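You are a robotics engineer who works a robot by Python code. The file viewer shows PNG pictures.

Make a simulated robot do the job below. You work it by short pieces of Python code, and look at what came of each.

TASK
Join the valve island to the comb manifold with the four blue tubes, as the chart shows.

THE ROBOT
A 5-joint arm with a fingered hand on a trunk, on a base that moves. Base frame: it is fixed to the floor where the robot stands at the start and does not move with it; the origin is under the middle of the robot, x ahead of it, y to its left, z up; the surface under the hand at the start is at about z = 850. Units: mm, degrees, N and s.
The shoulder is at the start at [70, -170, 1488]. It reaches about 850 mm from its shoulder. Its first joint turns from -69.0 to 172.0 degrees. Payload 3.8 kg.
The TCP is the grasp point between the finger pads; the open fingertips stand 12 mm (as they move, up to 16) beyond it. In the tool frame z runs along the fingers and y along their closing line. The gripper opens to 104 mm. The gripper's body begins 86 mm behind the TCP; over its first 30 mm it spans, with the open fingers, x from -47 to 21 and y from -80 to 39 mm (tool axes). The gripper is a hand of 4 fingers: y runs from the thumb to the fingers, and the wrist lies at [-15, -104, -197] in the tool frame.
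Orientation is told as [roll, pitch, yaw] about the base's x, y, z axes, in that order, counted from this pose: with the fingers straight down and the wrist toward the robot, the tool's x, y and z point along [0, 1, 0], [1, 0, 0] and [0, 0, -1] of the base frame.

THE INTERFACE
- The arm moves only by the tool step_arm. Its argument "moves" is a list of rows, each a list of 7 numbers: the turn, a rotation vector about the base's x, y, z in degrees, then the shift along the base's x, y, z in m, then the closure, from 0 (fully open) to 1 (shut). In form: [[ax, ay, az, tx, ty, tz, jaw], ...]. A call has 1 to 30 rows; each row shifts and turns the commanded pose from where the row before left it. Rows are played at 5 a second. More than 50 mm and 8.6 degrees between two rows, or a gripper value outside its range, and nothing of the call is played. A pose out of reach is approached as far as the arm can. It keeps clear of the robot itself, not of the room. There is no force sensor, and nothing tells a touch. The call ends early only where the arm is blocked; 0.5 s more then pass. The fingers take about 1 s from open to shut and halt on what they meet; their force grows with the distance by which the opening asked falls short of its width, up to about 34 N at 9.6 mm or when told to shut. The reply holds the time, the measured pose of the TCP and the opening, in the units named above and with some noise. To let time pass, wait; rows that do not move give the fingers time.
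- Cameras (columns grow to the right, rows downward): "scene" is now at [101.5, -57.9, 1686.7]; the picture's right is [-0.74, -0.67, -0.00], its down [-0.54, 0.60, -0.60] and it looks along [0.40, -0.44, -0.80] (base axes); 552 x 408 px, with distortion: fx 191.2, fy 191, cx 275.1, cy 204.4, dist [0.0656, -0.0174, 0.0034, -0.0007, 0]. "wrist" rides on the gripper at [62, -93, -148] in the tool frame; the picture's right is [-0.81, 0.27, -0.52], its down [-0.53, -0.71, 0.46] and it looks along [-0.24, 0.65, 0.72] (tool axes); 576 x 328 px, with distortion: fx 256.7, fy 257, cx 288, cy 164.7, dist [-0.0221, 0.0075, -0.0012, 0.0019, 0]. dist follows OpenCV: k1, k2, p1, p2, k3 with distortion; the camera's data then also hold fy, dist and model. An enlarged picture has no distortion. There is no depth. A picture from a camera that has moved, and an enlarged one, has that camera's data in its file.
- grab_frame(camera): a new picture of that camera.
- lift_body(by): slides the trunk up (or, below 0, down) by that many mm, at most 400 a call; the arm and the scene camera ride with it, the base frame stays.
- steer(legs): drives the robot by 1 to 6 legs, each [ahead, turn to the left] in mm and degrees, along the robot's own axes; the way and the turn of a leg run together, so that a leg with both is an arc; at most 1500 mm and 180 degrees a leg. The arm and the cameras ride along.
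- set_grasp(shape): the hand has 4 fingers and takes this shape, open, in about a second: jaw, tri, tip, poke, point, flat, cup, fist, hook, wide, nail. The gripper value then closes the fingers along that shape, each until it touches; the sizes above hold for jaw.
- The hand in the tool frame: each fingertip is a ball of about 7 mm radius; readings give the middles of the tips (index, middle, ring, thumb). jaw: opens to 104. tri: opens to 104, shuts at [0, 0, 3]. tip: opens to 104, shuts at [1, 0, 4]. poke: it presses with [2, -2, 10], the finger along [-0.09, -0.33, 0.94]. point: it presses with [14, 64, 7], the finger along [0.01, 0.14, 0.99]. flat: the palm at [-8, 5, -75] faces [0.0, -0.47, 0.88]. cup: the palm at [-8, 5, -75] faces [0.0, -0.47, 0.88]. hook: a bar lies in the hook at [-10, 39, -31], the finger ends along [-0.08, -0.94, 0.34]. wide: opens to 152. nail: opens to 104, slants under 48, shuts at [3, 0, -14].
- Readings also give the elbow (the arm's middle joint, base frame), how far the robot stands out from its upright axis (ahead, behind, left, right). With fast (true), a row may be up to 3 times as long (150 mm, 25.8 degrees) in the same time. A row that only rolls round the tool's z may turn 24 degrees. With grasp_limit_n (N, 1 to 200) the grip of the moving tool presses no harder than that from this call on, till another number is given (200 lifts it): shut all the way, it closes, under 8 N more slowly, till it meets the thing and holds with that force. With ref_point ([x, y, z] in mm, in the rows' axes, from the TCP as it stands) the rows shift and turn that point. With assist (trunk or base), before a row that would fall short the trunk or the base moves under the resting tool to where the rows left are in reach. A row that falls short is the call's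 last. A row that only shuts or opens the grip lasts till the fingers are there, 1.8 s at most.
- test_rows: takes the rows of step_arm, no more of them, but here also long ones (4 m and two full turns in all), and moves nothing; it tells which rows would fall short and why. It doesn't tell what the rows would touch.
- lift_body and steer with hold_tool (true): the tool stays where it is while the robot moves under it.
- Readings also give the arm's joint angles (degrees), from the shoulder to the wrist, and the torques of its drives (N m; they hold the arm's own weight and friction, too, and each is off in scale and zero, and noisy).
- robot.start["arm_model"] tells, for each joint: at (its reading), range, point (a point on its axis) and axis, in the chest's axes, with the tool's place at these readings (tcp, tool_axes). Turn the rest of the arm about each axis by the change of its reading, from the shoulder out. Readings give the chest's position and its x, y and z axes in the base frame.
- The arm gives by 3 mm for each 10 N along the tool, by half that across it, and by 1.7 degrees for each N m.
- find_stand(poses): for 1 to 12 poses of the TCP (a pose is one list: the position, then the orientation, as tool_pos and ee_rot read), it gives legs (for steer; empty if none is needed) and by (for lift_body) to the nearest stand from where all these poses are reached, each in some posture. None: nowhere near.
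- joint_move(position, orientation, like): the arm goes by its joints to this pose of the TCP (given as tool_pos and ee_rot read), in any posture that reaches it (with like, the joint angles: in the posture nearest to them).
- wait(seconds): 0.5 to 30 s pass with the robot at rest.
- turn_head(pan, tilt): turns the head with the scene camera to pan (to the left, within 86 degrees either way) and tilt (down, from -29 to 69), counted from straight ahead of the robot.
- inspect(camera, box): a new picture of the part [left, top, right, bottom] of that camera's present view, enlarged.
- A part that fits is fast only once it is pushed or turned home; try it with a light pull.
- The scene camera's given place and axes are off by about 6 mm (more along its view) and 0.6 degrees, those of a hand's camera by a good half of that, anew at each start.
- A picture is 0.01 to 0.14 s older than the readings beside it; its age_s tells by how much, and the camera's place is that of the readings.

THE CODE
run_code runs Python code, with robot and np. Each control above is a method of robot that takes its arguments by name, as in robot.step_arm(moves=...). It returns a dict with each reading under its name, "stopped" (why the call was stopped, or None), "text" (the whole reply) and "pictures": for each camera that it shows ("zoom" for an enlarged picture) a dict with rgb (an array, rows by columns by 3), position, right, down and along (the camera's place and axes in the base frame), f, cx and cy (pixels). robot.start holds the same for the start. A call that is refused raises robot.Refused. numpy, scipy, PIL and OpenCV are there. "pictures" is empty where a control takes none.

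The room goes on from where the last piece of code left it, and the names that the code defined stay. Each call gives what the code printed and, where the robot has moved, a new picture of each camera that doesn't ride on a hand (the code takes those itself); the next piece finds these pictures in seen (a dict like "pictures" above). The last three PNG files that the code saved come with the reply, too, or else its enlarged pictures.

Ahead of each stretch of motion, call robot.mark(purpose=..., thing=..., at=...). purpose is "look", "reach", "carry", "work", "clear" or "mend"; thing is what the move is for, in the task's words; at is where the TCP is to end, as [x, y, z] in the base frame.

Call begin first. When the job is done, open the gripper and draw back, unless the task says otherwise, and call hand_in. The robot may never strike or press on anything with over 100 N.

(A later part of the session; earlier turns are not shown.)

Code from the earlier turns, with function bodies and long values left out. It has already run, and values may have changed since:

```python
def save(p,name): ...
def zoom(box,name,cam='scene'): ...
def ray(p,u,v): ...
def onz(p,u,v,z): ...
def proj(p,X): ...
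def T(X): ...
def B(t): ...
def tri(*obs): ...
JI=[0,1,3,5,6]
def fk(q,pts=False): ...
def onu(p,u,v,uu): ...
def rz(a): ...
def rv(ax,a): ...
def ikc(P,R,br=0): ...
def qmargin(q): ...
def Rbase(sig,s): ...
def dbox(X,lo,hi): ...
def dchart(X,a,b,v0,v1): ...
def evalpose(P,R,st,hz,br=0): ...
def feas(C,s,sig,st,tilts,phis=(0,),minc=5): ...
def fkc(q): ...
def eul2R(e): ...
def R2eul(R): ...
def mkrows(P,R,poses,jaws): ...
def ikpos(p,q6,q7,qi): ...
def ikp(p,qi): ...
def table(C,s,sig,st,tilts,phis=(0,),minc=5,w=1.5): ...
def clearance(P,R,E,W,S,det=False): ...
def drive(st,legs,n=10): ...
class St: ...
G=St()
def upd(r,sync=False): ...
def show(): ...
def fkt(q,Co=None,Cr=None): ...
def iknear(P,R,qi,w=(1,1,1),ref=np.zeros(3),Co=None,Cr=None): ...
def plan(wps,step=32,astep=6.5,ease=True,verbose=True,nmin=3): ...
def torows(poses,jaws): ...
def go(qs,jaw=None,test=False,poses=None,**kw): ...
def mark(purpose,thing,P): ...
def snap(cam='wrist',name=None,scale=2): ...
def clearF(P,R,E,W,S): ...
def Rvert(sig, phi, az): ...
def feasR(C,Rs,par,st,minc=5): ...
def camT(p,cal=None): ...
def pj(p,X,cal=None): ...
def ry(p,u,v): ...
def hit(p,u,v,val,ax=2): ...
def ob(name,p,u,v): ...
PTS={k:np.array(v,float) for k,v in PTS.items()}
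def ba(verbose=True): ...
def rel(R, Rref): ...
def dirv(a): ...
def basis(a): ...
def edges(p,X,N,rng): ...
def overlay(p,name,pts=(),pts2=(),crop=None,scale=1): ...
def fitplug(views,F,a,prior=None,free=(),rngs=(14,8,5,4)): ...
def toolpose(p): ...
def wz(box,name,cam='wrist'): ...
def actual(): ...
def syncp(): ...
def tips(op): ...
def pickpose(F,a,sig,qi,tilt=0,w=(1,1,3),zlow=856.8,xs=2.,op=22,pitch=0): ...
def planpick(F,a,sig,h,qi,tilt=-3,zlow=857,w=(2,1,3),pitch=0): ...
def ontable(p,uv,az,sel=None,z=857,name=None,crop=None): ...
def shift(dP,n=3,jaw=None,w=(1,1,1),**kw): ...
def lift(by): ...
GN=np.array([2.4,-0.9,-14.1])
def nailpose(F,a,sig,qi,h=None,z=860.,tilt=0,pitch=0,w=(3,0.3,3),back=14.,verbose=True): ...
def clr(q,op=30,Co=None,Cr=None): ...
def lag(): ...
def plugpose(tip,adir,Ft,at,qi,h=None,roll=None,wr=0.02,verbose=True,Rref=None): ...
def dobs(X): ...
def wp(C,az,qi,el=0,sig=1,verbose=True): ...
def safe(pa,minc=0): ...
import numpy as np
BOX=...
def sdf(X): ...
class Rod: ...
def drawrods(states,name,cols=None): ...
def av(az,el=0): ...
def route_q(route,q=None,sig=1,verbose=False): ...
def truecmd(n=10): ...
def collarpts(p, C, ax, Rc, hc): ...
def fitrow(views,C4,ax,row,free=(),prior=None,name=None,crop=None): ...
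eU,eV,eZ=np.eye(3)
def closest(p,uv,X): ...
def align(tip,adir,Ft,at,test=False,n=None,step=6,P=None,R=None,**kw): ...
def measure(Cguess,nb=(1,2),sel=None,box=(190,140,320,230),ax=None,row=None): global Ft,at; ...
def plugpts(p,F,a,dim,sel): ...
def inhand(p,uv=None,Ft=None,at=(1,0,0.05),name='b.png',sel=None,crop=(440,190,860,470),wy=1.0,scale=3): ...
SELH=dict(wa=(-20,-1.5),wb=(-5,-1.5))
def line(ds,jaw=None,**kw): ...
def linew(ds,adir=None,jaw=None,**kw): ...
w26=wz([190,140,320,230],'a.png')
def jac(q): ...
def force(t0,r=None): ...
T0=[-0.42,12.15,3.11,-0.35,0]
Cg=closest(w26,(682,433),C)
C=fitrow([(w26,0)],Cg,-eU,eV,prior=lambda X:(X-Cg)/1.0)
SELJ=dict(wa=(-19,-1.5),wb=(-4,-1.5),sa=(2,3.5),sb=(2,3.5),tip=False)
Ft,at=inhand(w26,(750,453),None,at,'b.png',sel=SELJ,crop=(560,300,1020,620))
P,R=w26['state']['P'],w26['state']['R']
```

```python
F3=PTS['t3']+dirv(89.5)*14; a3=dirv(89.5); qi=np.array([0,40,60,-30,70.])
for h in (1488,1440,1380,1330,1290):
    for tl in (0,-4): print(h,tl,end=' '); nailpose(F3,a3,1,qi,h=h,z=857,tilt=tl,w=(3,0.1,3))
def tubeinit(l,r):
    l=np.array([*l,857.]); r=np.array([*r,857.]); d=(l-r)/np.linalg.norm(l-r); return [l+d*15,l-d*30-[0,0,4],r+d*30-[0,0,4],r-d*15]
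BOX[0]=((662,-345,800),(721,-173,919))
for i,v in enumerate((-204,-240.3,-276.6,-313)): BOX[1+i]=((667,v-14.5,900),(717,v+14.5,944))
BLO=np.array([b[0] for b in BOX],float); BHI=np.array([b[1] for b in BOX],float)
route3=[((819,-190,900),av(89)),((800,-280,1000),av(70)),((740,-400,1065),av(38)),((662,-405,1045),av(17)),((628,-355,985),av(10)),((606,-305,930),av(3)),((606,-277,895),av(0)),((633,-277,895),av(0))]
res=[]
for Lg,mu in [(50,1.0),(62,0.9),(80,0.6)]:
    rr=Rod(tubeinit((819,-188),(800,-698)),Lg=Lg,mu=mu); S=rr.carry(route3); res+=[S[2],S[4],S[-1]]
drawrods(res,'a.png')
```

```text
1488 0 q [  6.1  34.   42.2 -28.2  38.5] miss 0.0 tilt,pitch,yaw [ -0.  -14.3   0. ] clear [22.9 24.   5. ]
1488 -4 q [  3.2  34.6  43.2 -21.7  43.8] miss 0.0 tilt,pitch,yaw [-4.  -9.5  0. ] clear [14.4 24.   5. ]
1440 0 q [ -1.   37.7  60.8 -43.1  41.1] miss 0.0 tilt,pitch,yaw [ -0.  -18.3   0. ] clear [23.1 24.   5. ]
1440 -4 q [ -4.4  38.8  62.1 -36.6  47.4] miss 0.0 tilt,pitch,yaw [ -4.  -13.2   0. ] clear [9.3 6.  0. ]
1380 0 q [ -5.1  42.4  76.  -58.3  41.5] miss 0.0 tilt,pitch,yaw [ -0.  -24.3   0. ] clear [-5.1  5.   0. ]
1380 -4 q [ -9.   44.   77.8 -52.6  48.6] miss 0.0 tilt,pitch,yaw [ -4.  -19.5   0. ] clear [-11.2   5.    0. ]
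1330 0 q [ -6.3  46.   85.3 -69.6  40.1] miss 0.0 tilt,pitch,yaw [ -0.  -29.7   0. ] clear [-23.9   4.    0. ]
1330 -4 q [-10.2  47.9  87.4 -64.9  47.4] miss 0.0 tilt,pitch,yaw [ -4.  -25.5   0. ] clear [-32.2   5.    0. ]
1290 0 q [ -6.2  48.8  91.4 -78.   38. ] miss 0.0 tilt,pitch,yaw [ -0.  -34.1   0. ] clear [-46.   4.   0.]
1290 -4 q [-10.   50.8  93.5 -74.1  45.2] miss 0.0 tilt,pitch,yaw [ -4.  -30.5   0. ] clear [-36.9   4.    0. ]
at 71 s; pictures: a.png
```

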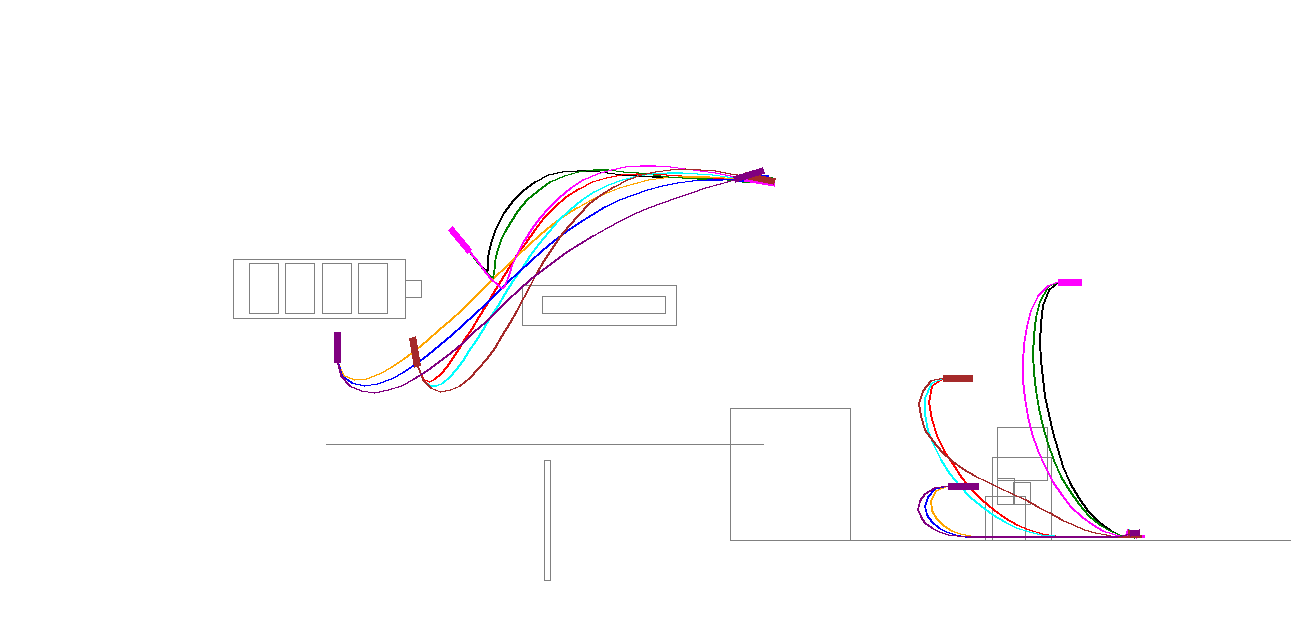

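```python
def dobs(X):
    rack=np.minimum(np.minimum(dbox(X,(395,-28,850),(643,0,985)),dbox(X,(395,0,850),(643,100,1005))),dbox(X,(395,100,850),(643,126,1019)))
    isl=np.minimum(dbox(X,(662,-345,850),(721,-173,920)),dbox(X,(667,-329,850),(718,-189,945)))
    return np.stack([dchart(X,(381,850),(536,1116),-703,-266), dchart(X,(740,850),(890,1118),148,575), rack,
        956-X[...,0], dbox(X,(330,-758,810),(952,2000,850)), isl, dbox(X,(655,-616,850),(696,-461,887)),
        dbox(X,(667,-604,850),(685,-478,903)), dbox(X,(400,-500,850),(575,-474,1000))],-1)
mark('clear','first blue tube, latched in coupling 4',G.P+[0,5,70])
r=linew([(4,0,0),(4,0,0),(4,0,0)],jaw=[1,0.76,0.76]); lag()
qg=nailpose(F3,a3,1,qi,z=857,tilt=-5,w=(3,0.1,3)); qh=nailpose(F3,a3,1,qg,z=857+42,tilt=-5,w=(3,0.1,3))
c0=G.P+G.R@GN
def keep(d,q): return iknear(G.P+np.array(d,float),G.R,q)[0]
q1_=keep((-1,2,22),G.q); q2_=wp(c0+[3,15,85],10,q1_); q3_=wp((735,-240,1010),50,q2_,el=-4); q4_=wp((812,-192,960),85,q3_,el=-4)
pa=plan([q1_,q2_,q3_,q4_,qh],step=28,astep=6.5); print([round(clr(q,26)[0]) for q in pa])
```

```text
t 72.1 stopped None | TCP [ 635.6 -315.9  881.3] cmd [ 634.9 -314.4  880.8] rot err [0.15 0.45 0.73] | open 26.3 
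 q [-21.6  36.8  76.6 -85.3 141.8] tq [ 0.11 12.66  2.75 -0.32  0.  ] stand [158.9   7.7  40.3] h 1487.0 
 tips [[1.9, 19.7, -14.2], [-9.4, -4.1, -47.5], [-25.5, -7.1, -55.7], [2.5, -19.4, -15.3]]
actual-cmd [ 1.42 -0.05  1.35] tip heights [899.5 894.2]
q [  2.7  34.7  43.3 -20.   44.9] miss 0.0 tilt,pitch,yaw [-5.  -8.2  0. ] clear [15.6 24.   5. ]
q [ -4.4  38.5  60.3 -33.2  48.5] miss 0.0 tilt,pitch,yaw [ -5.  -11.3   0. ] clear [32.2  6.   0. ]
[ 638.44 -296.12  979.72] 10 q [ -29.   44.   97. -101.  131.] miss 0.0 rel [-17.   0.  -0.] clear [34.  8.  0.]
(735, -240, 1010) 50 q [-30.  54. 100. -77. 104.] miss 0.0 rel [-11.   0.   0.] clear [54. 26.  5.]
(812, -192, 960) 85 q [-17.  48.  79. -37.  69.] miss 0.0 rel [-10.  -0.   0.] clear [39.  7.  0.]
rows 20 min clearance [4.9 8.  0. ] at row 0 joint margin 7.3
[5, 9, 19, 31, 38, 39, 41, 46, 50, 53, 53, 54, 52, 51, 47, 40, 30, 28, 31, 32]
at 72 s; pictures: scene
```

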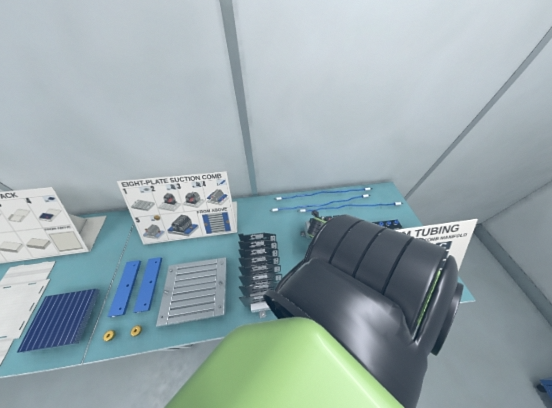

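```python
mark('reach','second blue tube, left end',fkt(qg)[0])
r=go(safe(pa,4),jaw=0.77); lag()
w30=wz([180,140,330,290],'a.png')
print(pj(w30,F3))
s30=wz([290,185,410,275],'b.png','scene')
```

```text
t 76.6 stopped None | TCP [ 821.6 -193.7  886.7] cmd [ 821.6 -192.5  885.8] rot err [-0.02 -0.18  1.1 ] | open 24.4 
 q [ -4.5  38.5  59.5 -31.5  47.7] tq [ 6.29 14.72  4.19  0.2   0.05] stand [158.9   7.7  40.3] h 1487.0 
 tips [[3.3, 19.8, -13.6], [-9.4, -4.1, -47.5], [-25.5, -7.1, -55.7], [2.5, -19.4, -15.3]]
actual-cmd [ 0.18 -1.09 -0.41] tip heights [899.8 898.1]
[522.23 302.59]
at 77 s; pictures: scene, a.png, b.png
```

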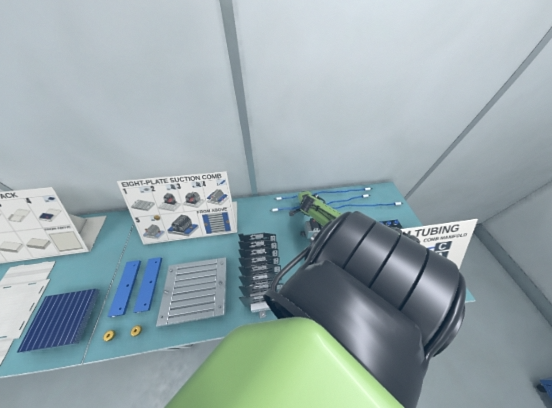

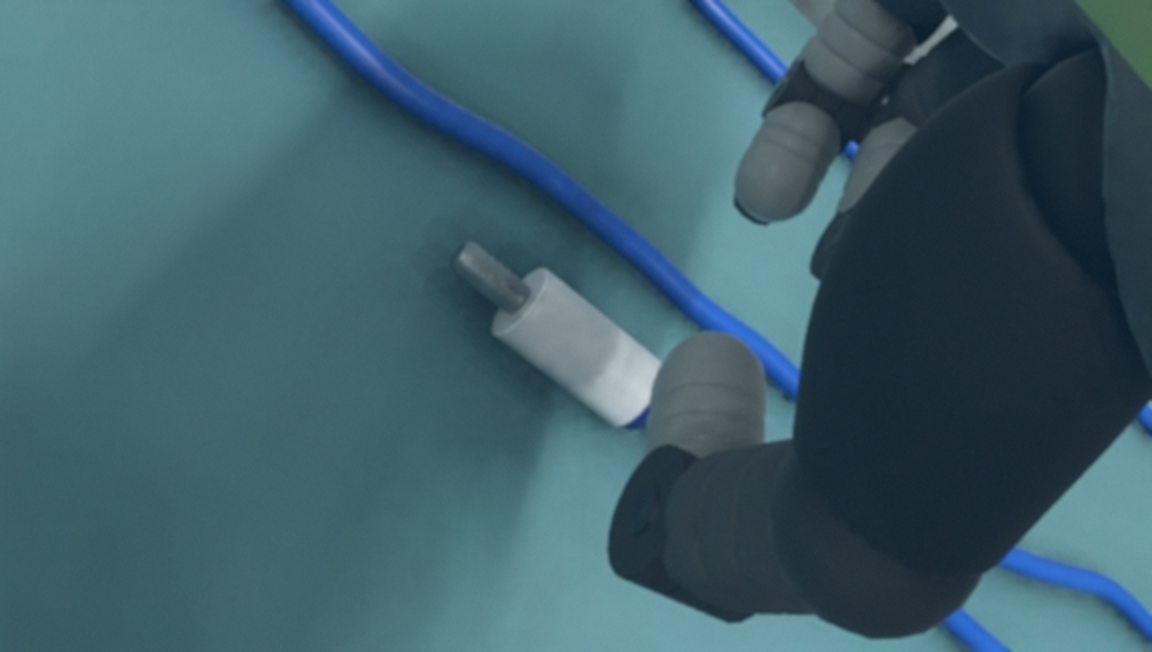

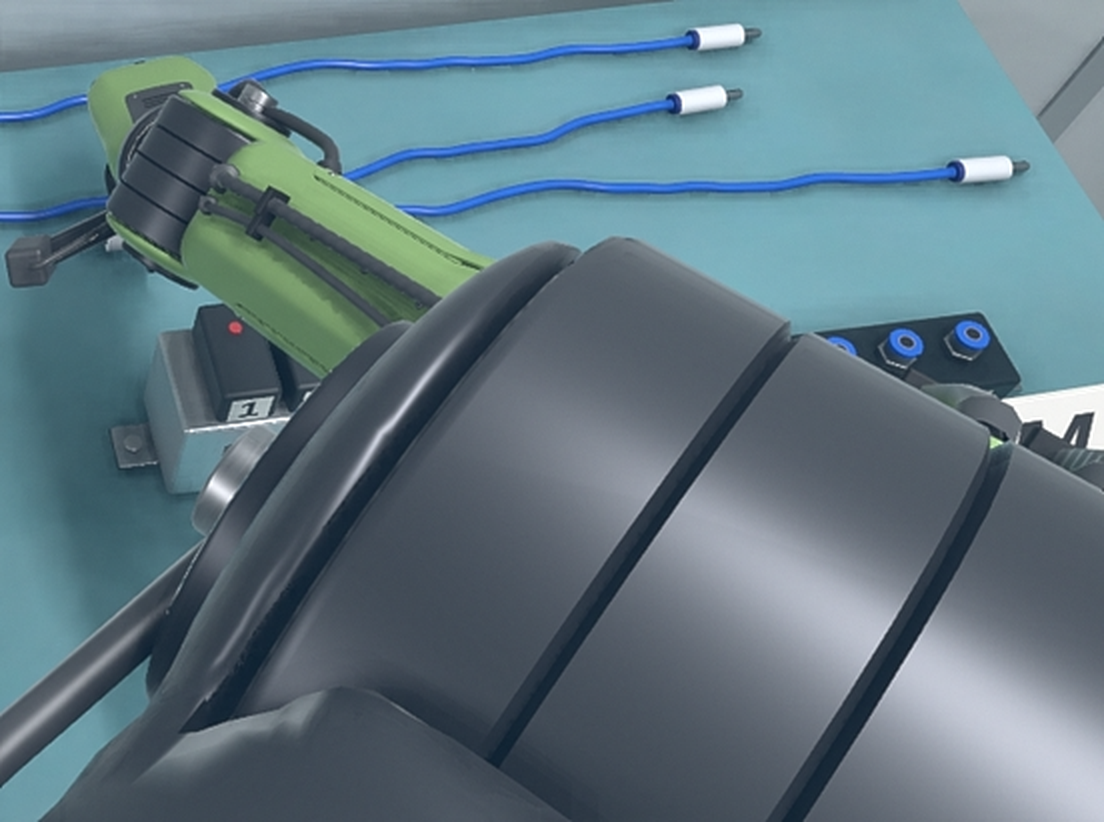

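```python
F,a=ontable(w30,(519,298),89.5,sel=dict(wa=(-24,-1.5),wb=(-24,-1.5)),z=858.5); F=hit(w30,*pj(w30,F),858.3)
print('neighbour',[hit(w30,u,v,854).round(0) for u,v in [(540,170),(640,252),(720,322),(790,382)]])
G.P,G.R=actual()
qg=nailpose(F+[-0.7,0,0],a,1,G.q,z=856.0,tilt=-5,w=(3,0.1,3),back=15)
pa=plan([qg],step=12)
r=go(pa,jaw=np.r_[0.79,0.8,np.full(len(pa)-2,0.8)]); lag()
w31=wz([200,130,330,270],'a.png')
```

```text
face [ 822.7 -174.8  855.9] az 88.2 fit 0.19 | tool [24.3 -1.5 25.1] [ 0.98  0.04 -0.2 ] | at z [ 821.  -173.7  858.5]
neighbour [array([ 850., -168.,  854.]), array([ 850., -195.,  854.]), array([ 849., -219.,  854.]), array([ 848., -241.,  854.])]
q [  3.   34.7  42.5 -19.8  46.1] miss 0.0 tilt,pitch,yaw [-5.  -7.7  0. ] clear [14.7 24.   5. ]
rows 7 min clearance [14.7 24.   5. ] at row 6 joint margin 31.7
t 78.4 stopped None | TCP [ 821.9 -190.9  844.5] cmd [ 821.9 -193.1  842.5] rot err [ 0.02 -0.09  0.09] | open 20.0 
 q [  3.1  34.6  42.4 -19.7  46.1] tq [ 6.36 10.86  2.85  0.28 -0.02] stand [157.9   8.9  40.3] h 1488.2 
 tips [[2.6, 18.1, -12.7], [-9.4, -4.1, -47.5], [-24.7, -7.9, -56.0], [2.6, -18.8, -15.6]]
actual-cmd [-0.68  1.74  1.03] tip heights [857.3 856.9]
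at 78 s; pictures: scene, a.png
```

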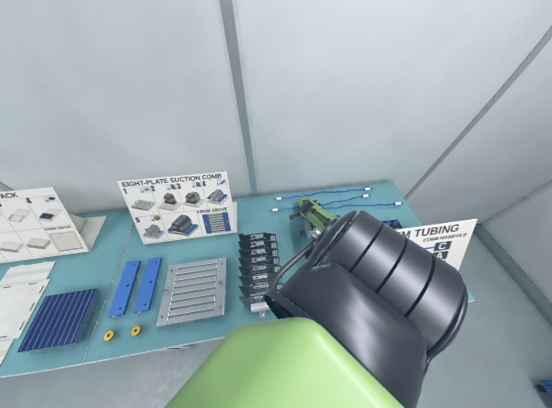

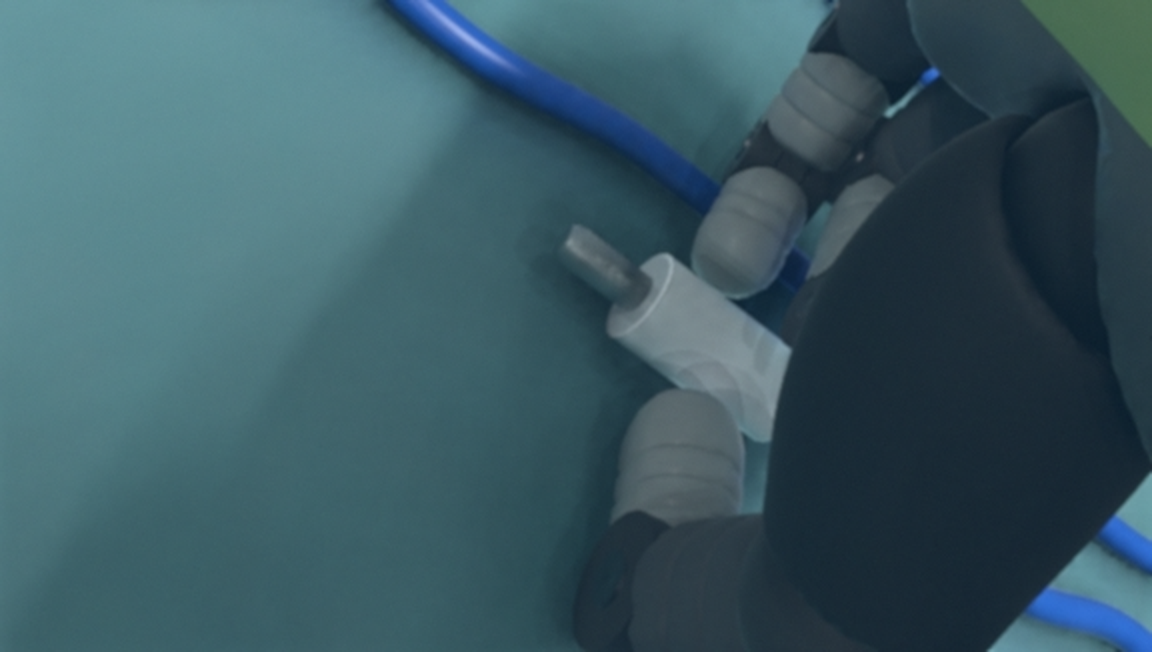

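```python
def grab(dz=-1.5,d=(0,0)):
    q=keep((d[0],d[1],dz),G.q); r=go([q,q,q],jaw=[G.jaw,1,1],grasp_limit_n=6); lag()
grab()
mark('carry','second blue tube to valve coupling 3',(604,-281,882))
r=shift([0,-3,24],3); lag()
w32=wz([200,130,330,270],'a.png'); Ft,at=inhand(w32,(640,298),None,(1,0,-0.13),'b.png',crop=(500,180,880,440),sel=dict(SELH,near=False))
```

```text
t 79.6 stopped None | TCP [ 825.4 -190.   843.8] cmd [ 821.9 -193.1  841. ] rot err [ 0.41 -0.3   0.12] | open 10.1 
 q [  3.6  34.5  41.6 -18.9  45.9] tq [ 4.52 10.08  1.53 -0.05 -0.06] stand [158.    8.1  40.3] h 1487.9 
 tips [[2.8, 11.7, -14.1], [-8.1, -3.6, -49.3], [-24.6, -6.7, -58.3], [2.4, -13.4, -15.2]]
actual-cmd [2.78 2.6  2.7 ] tip heights [858.3 857.2]
t 80.7 stopped None | TCP [ 821.6 -195.5  865.4] cmd [ 821.9 -196.1  865. ] rot err [ 0.38 -0.05  0.07] | open 8.5 
 q [ -2.1  37.   52.2 -25.   49.9] tq [ 6.37 14.09  3.49  0.31  0.01] stand [158.7   8.3  40.3] h 1488.1 
 tips [[2.9, 11.1, -13.3], [-7.7, -3.1, -58.2], [-25.6, -4.9, -65.0], [3.1, -12.9, -16.4]]
actual-cmd [0.3  0.13 1.48] tip heights [880.3 880.9]
in hand: face [ 14.78  -1.16 -16.25] axis [0.974, -0.03, -0.224] tip [ 27.93  -1.57 -19.28] mid [  2.5  -0.8 -13.4] fit 0.23 | world [ 820.2 -179.   880.4] [-0.005, 0.996, 0.087]
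at 81 s; pictures: scene, a.png, b.png
```

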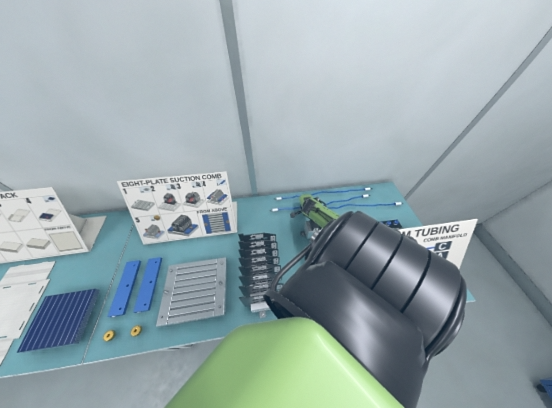

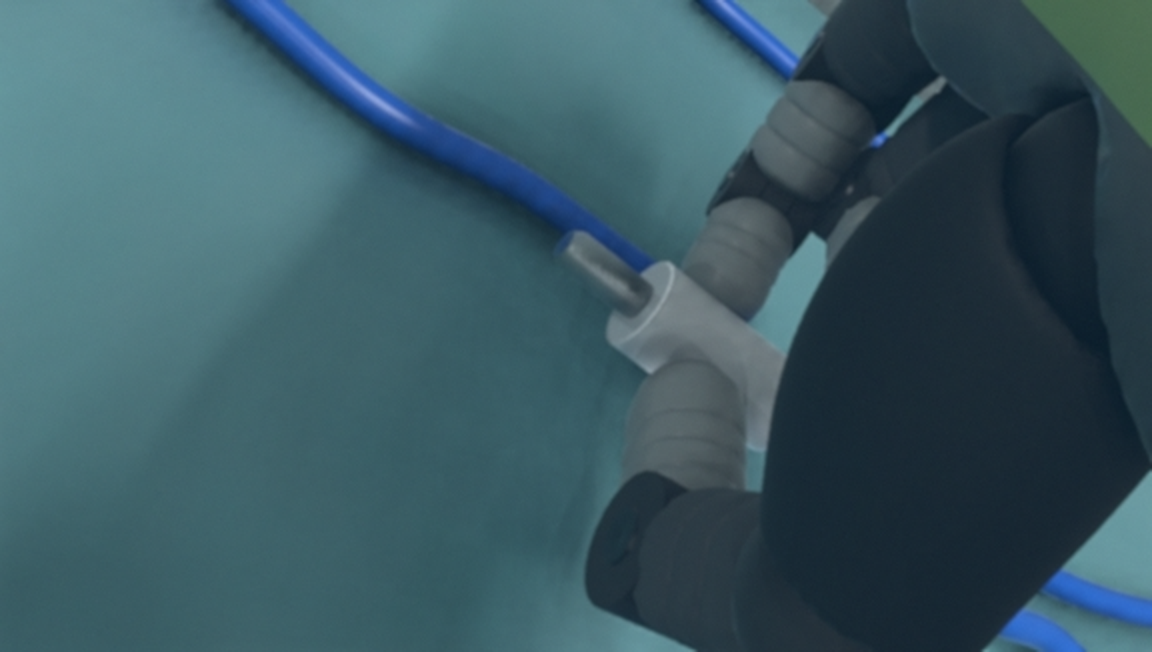

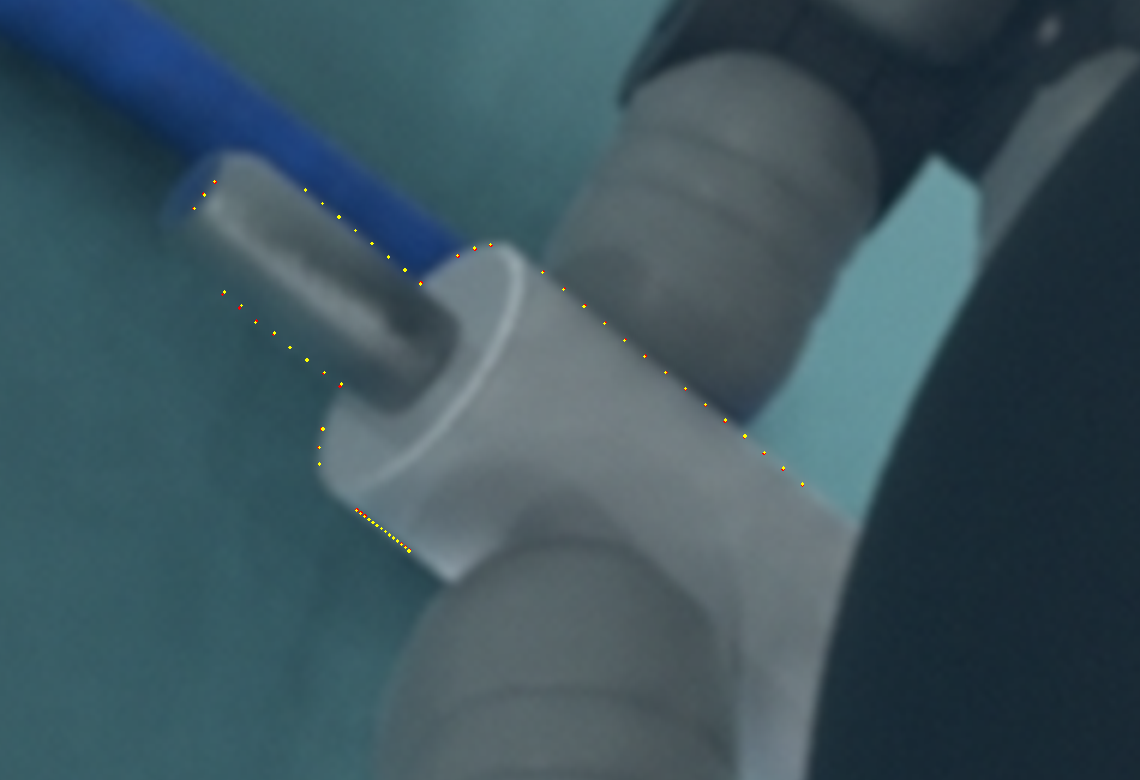

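```python
el=-9
route3=[((800,-280,1000),av(70,el)),((740,-400,1065),av(38,el)),((662,-405,1045),av(17,el)),((626,-350,988),av(10,el)),((600,-298,935),av(3,el)),((595,-277,897),av(0,el))]
pa=plan(route_q(route3,verbose=True),step=28,astep=6); print([round(clr(q,16)[0]) for q in pa])
r=go(safe(pa,4),grasp_limit_n=12); lag()
w33=snap('wrist','a.png'); w33p=wz([170,130,320,230],'b.png')
```

```text
(800, -280, 1000) 70.0 q [-29.  59.  84. -50.  89.] miss 0.0 rel [-12.  -0.   0.] clear [65. 20.  5.]
(740, -400, 1065) 38.0 q [-49.  71.  93. -79. 129.] miss 0.0 rel [-30.   0.  -0.] clear [66. 11.  0.]
(662, -405, 1045) 17.0 q [-41.  58.  94. -99. 127.] miss 0.0 rel [-33.   0.  -0.] clear [31. 10.  0.]
(626, -350, 988) 10.0 q [ -31.   47.   92. -102.  125.] miss 0.0 rel [-24.   0.  -0.] clear [20.  9.  0.]
(600, -298, 935) 3.0 q [ -24.   37.   87. -103.  125.] miss 0.0 rel [-16.   0.  -0.] clear [23.  8.  0.]
(595, -277, 897) 0.0 q [-19.  33.  79. -98. 126.] miss 0.0 rel [-12.   0.  -0.] clear [34.  8.  0.]
rows 25 min clearance [18.1  8.   0. ] at row 19 joint margin 5.1
[28, 22, 25, 39, 50, 61, 70, 79, 88, 84, 75, 67, 60, 49, 38, 29, 26, 21, 20, 18, 20, 24, 29, 33, 34]
t 86.3 stopped None | TCP [ 588.5 -280.6  883.7] cmd [ 590.6 -280.8  883.9] rot err [ 0.38 -0.29  0.14] | open 6.5 
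 q [-19.2  32.8  79.9 -98.  126.4] tq [ 0.5  10.67  3.69 -0.42  0.04] stand [158.7   8.4  40.3] h 1488.1 
 tips [[3.9, 10.3, -13.0], [-7.9, -1.9, -58.8], [-25.0, -4.6, -66.0], [1.8, -13.3, -14.9]]
actual-cmd [-0.83  1.75 -1.58] tip heights [896.4 893.8]
at 87 s; pictures: scene, a.png, b.png
```

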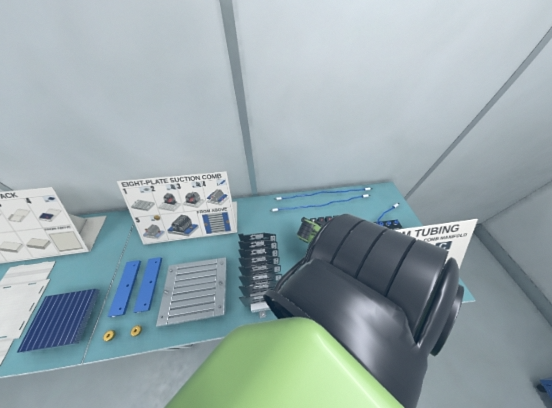

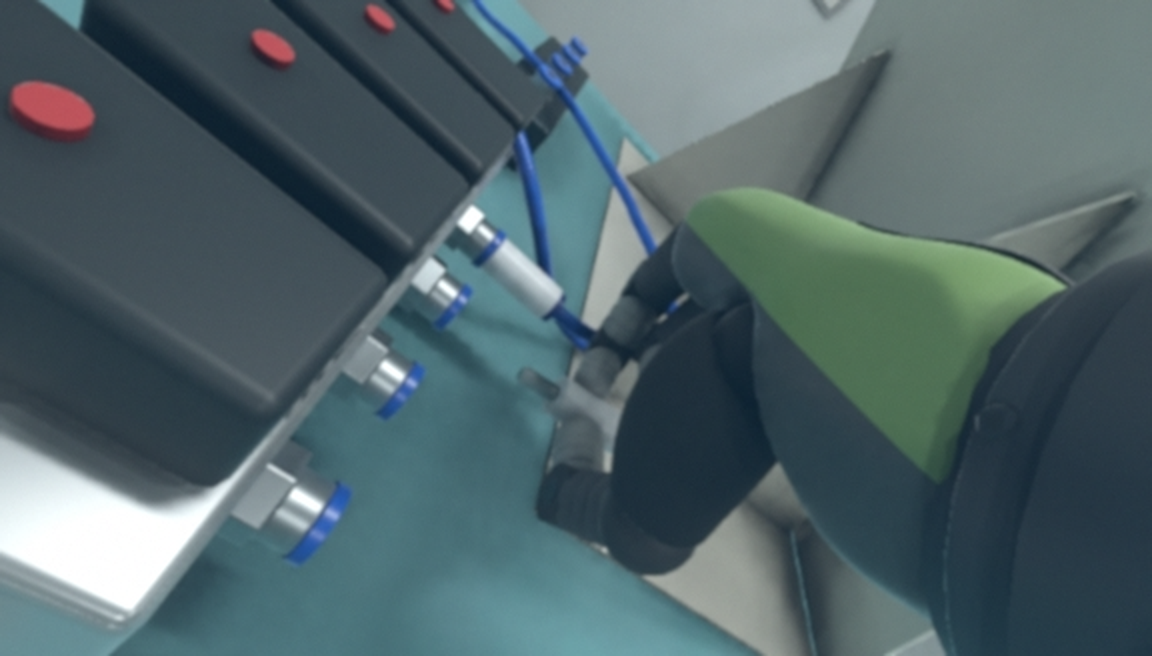

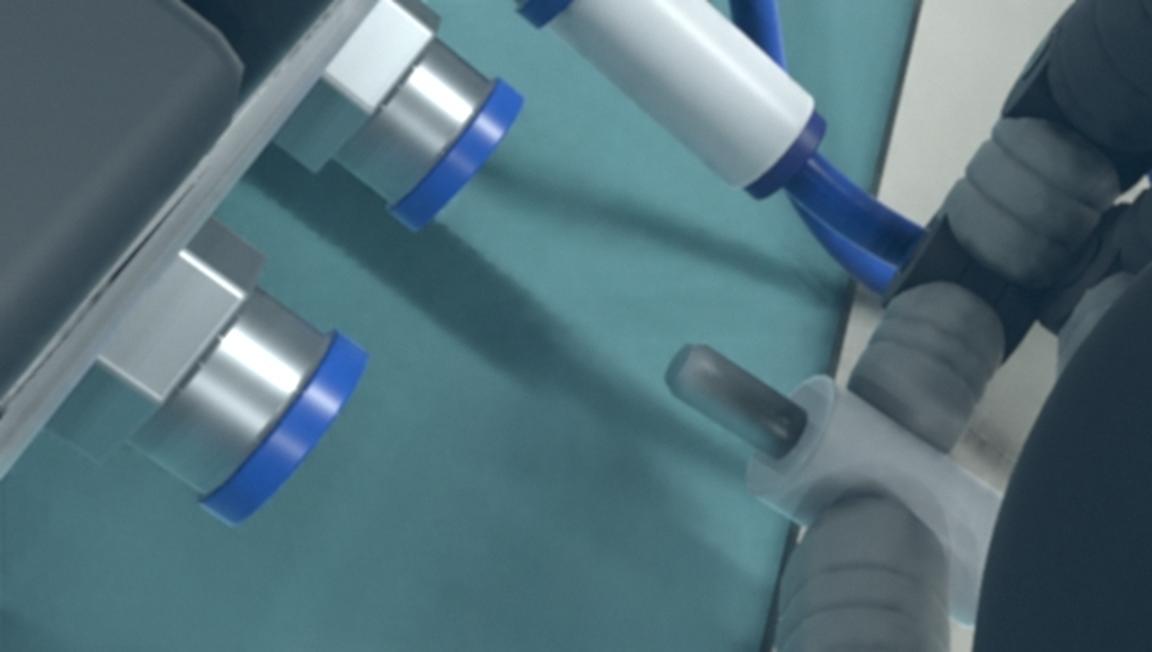

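```python
w33s=wz([215,95,295,170],'c.png'); w33q=wz([100,215,210,300],None)
C=fitrow([(w33p,0),(w33p,1),(w33q,2)],closest(w33p,(470,166),PTS['p3']),-eU,eV,name='a.png',crop=(150,30,600,560))
Ft,at=inhand(w33p,(792,430),None,(1,-0.03,-0.15),'b.png',crop=(630,310,1020,620))
```

```text
coupling [ 647.54 -276.23  893.85] {} fit 0.52
in hand: face [12.8   2.84 -8.22] axis [0.996, -0.037, -0.079] tip [26.25  2.34 -9.29] mid [ 2.5  3.2 -7.4] fit 0.3 | world [ 603.8 -280.4  888.7] [0.995, 0.061, -0.078]
at 87 s; pictures: c.png, a.png, b.png
```

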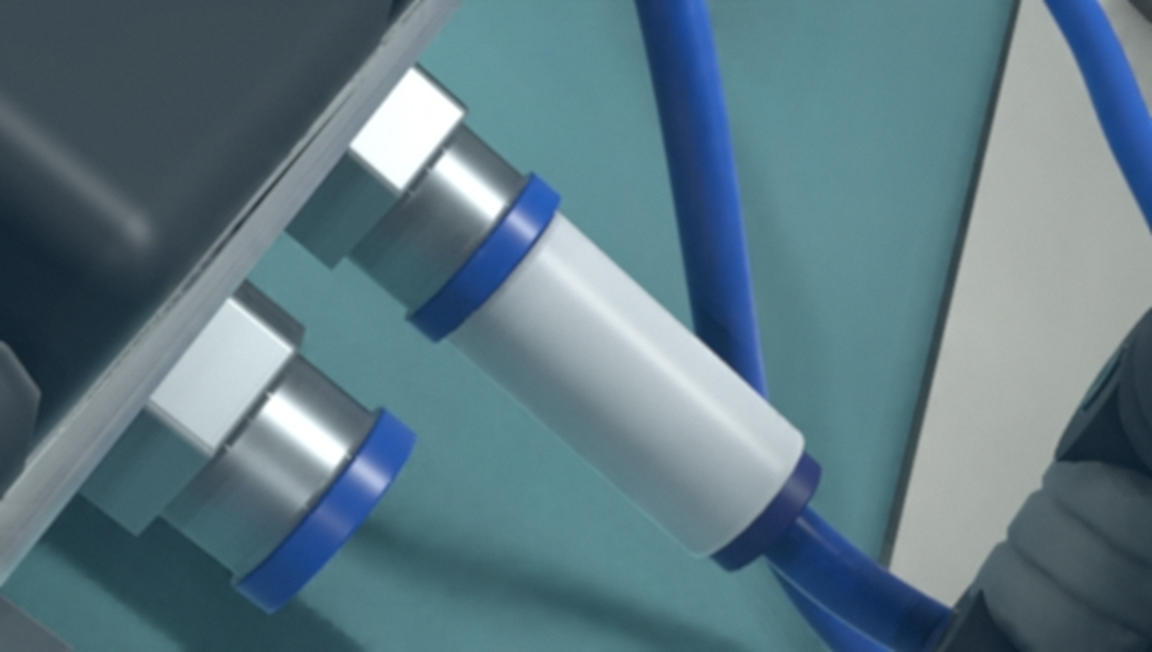

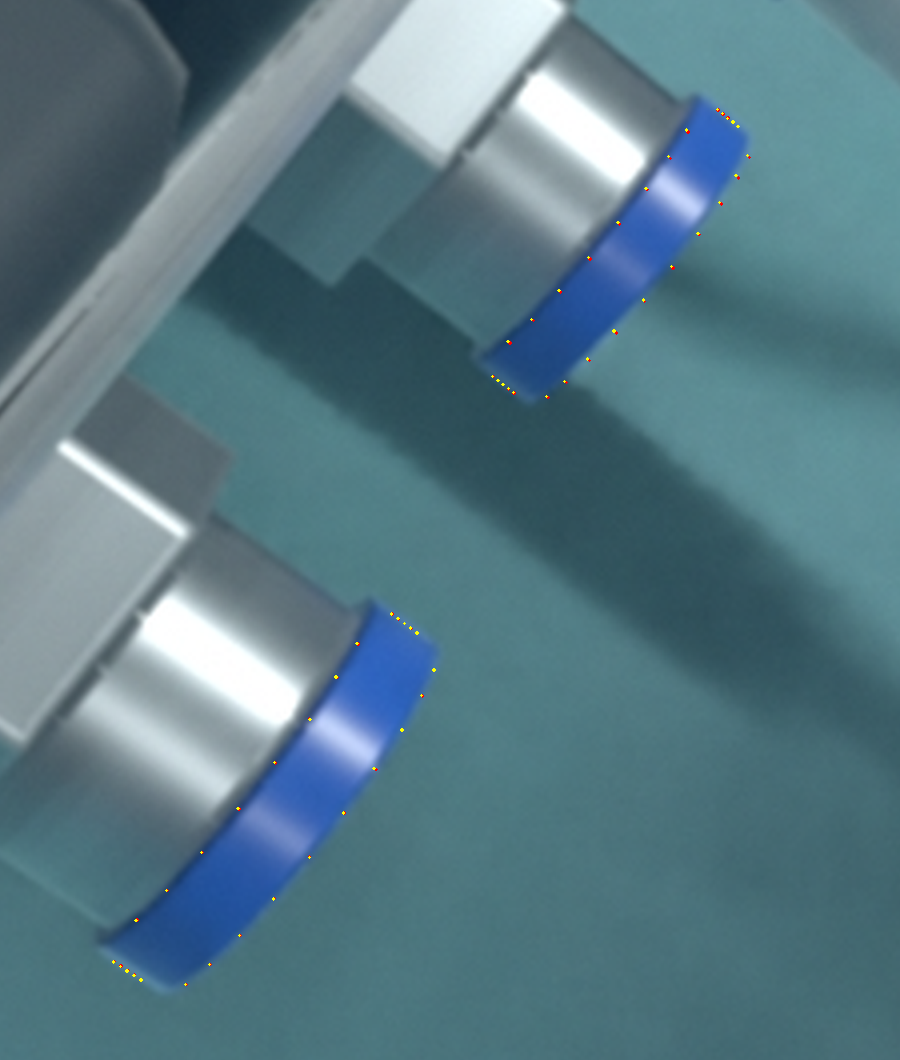

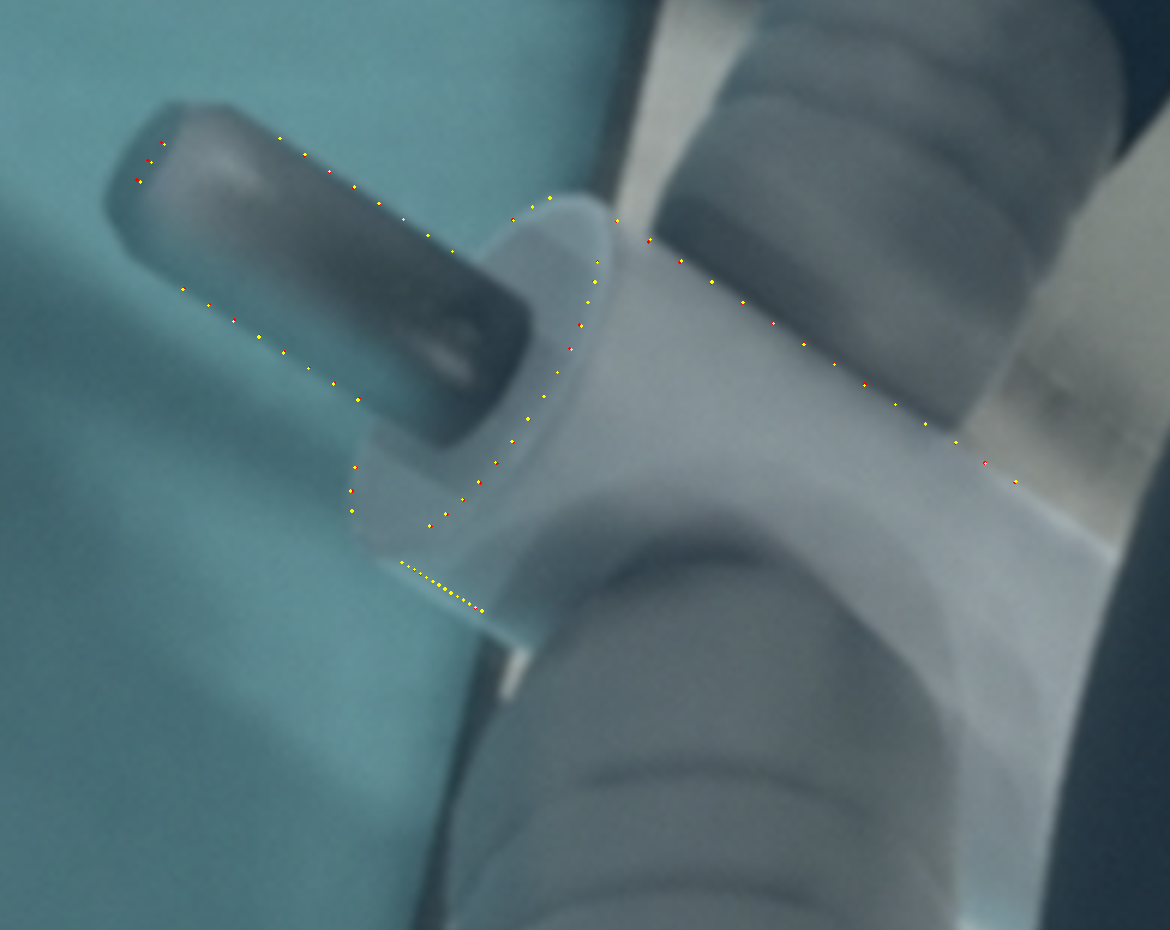

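```python
def inhand(p,uv=None,Ft=None,at=(1,0,0.05),name='b.png',sel=None,crop=(440,190,860,470),wy=0.05,scale=3,dy=0.6):
    P,R=p['state']['P'],p['state']['R']; tp=p['tips']; ym=(tp[0,1]+tp[3,1])/2+dy; at=np.array(at,float)
    if uv is not None:
        o,d=ry(p,*uv); o,d=R.T@(o-P),R.T@d; Ft=o+d*(ym-o[1])/d[1]
    def prior(F,a,d):
        F,a=R.T@(F-P),R.T@a; c=F-a*(F[0]-2.5)/a[0]; return [(c[1]-ym)/wy,a[1]/.2,(d['r']-7)/.3,(d['rs']-3)/.2]
    s=dict(SELH if sel is None else sel); s.setdefault('near',True)
    F,a,d,ov,md=fitplug([(p,s)],P+R@np.array(Ft),R@at,prior=prior,rngs=(12,7,5,4,3),free=('r','rs'))
    if name: overlay(p,name,*ov[0],crop=crop,scale=scale)
    Ft,at=R.T@(F-P),R.T@a
    print('in hand: face',Ft.round(2),'axis',at.round(3).tolist(),'tip',(Ft+at*13.5).round(2),'mid',(Ft-at*(Ft[0]-2.5)/at[0]).round(1),'r',round(d['r'],2),round(d['rs'],2),'fit',round(md,2),'| world',F.round(1),a.round(3).tolist()); return Ft,at
Ft,at=inhand(w33p,(792,430),None,(1,-0.03,-0.1),'b.png',crop=(630,310,1020,620),sel=dict(SELH,tip=False))
def seat(p,C,name=None,crop=None,ax=eU):
    F,a,d,ov,md=fitplug([(p,dict(wa=(-25,-3),wb=(-25,-3),sa=None,sb=None,tip=False,front=False,rear=True))],C,ax,prior=lambda F,a,d:np.r_[np.cross(F-C,ax)/.1,np.cross(a,ax)/.02],free=('r',))
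    if name: overlay(p,name,*ov[0],crop=crop,scale=2 if crop else 1)
    print('gap between sleeve and collar',round(-(F-C)@ax,2),'mm; lean',np.degrees(np.cross(a,ax)).round(1),'fit',round(md,2))
C3s=fitrow([(w33s,0),(w33s,-1)],C,-eU,eV,prior=lambda X:(X-C)/.5)
seat(w33s,C3s-eV*36.3,'a.png')
align(C+[-5,0,0],eU,Ft,at,test=True); align(C+[13.5,0,0],eU,Ft,at,test=True)
```

```text
in hand: face [ 14.95  -1.36 -14.41] axis [0.996, -0.037, -0.078] tip [ 28.4   -1.86 -15.46] mid [  2.5  -0.9 -13.4] r 6.7 2.94 fit 0.16 | world [ 606.7 -275.   893.6] [0.995, 0.06, -0.079]
coupling [ 647.93 -276.23  893.89] {} fit 0.41
gap between sleeve and collar 0.34 mm; lean [-0.   0.6  0.3] fit 0.15
q [-15.8  33.3  75.8 -96.5 130. ] miss 0.0 rel [-11.9  -4.3   2.3] clear [22.9 19.   5. ]
q [-12.7  33.8  72.2 -95.3 128.3] miss 0.0 rel [-11.7  -4.3   2.3] clear [ 4.9 19.   5. ]
at 87 s; pictures: b.png, a.png
```

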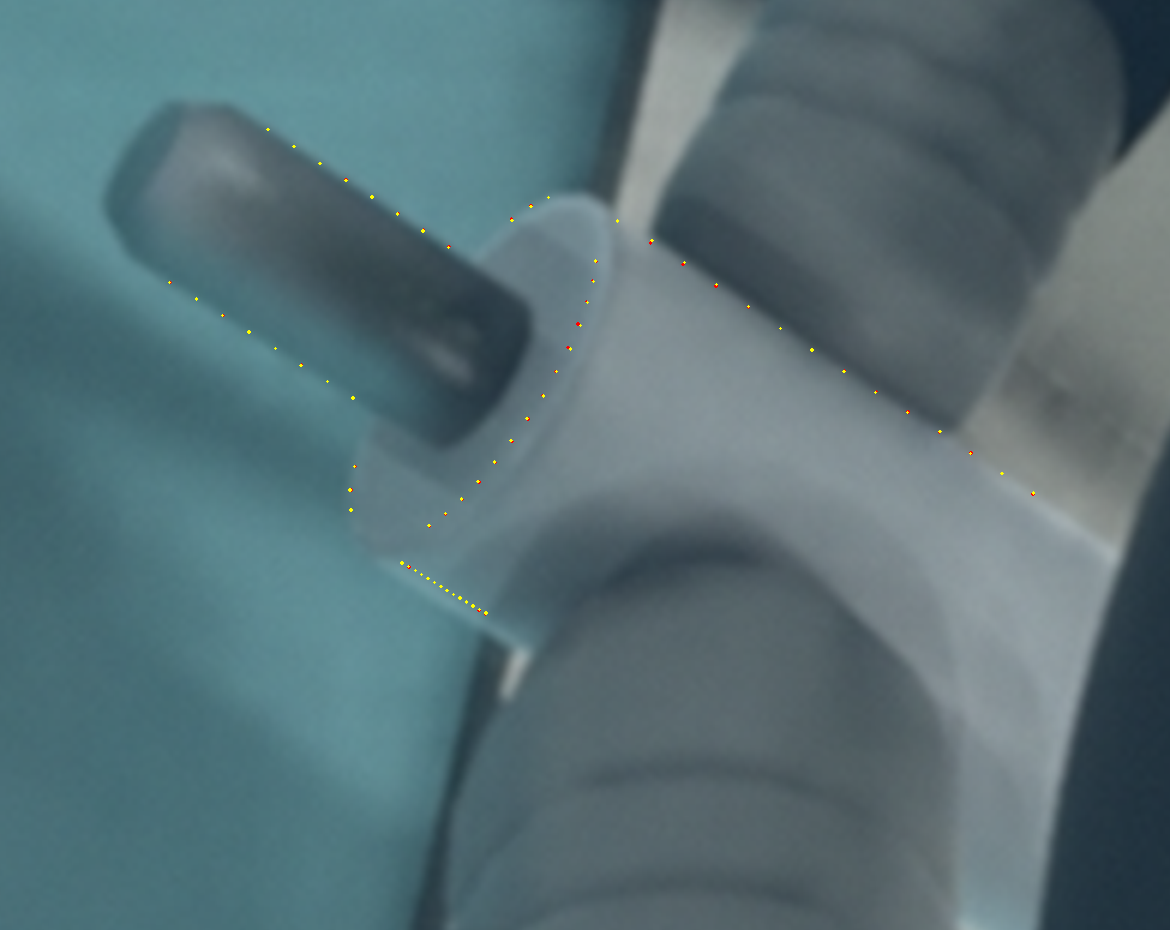

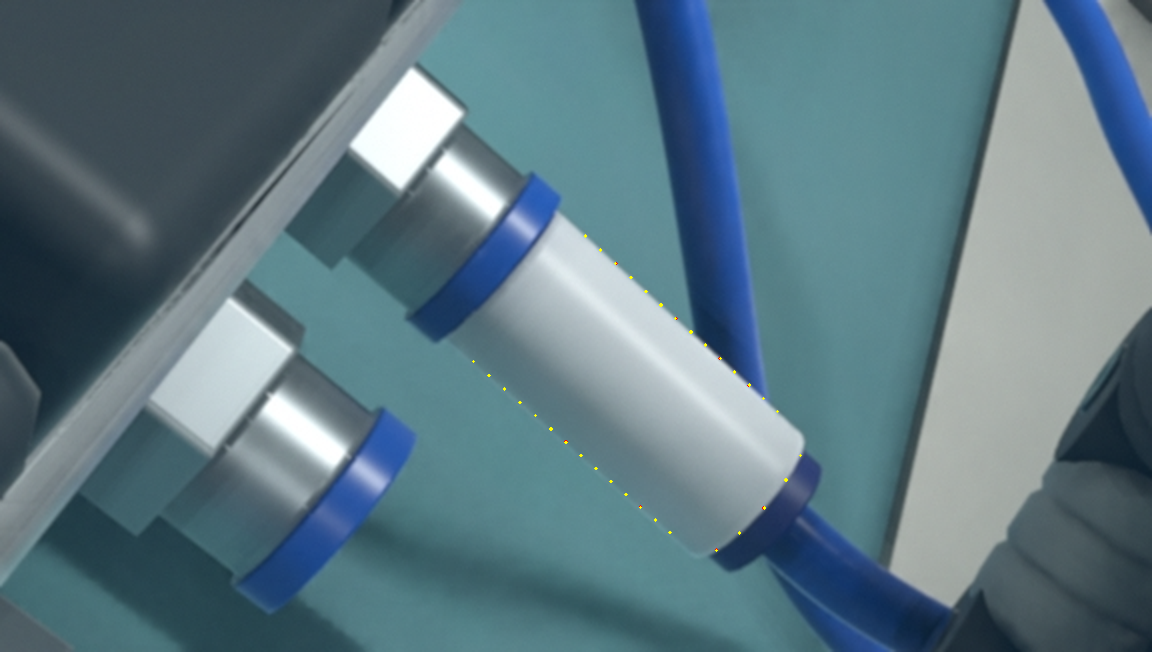

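```python
r=align(C+[-5,0,0],eU,Ft,at,step=8)
SELH=dict(wa=(-20,-1.5),wb=(-5,-1.5),tip=False)
C,w34=measure(C,nb=(),sel=SELH)
```

```text
q [-15.8  33.3  75.8 -96.5 130. ] miss 0.0 rel [-11.9  -4.3   2.3] clear [22.9 19.   5. ]
t 88.5 stopped None | TCP [ 614.  -280.3  883.8] cmd [ 613.4 -281.   883. ] rot err [ 0.04 -0.07 -0.18] | open 6.6 
 q [-15.9  33.3  76.1 -96.8 130.2] tq [ 0.88 11.47  3.75 -0.38  0.01] stand [158.7   8.6  40.3] h 1488.1 
 tips [[3.9, 10.3, -13.0], [-7.9, -1.9, -58.8], [-25.0, -4.6, -66.0], [3.5, -12.7, -15.3]]
coupling [ 646.07 -277.84  893.68] {} fit 0.45
in hand: face [ 14.36  -0.57 -13.14] axis [0.998, 0.003, -0.063] tip [ 27.84  -0.53 -14.  ] mid [  2.5  -0.6 -12.4] r 7.06 2.98 fit 0.09 | world [ 627.9 -277.2  895.4] [0.999, -0.048, -0.01]
tip-mouth [-4.69  0.02  1.54] | across view -1.09 along view -1.09 | axis deg across -1.5 along 2.4
at 89 s; pictures: scene, b.png, a.png
```

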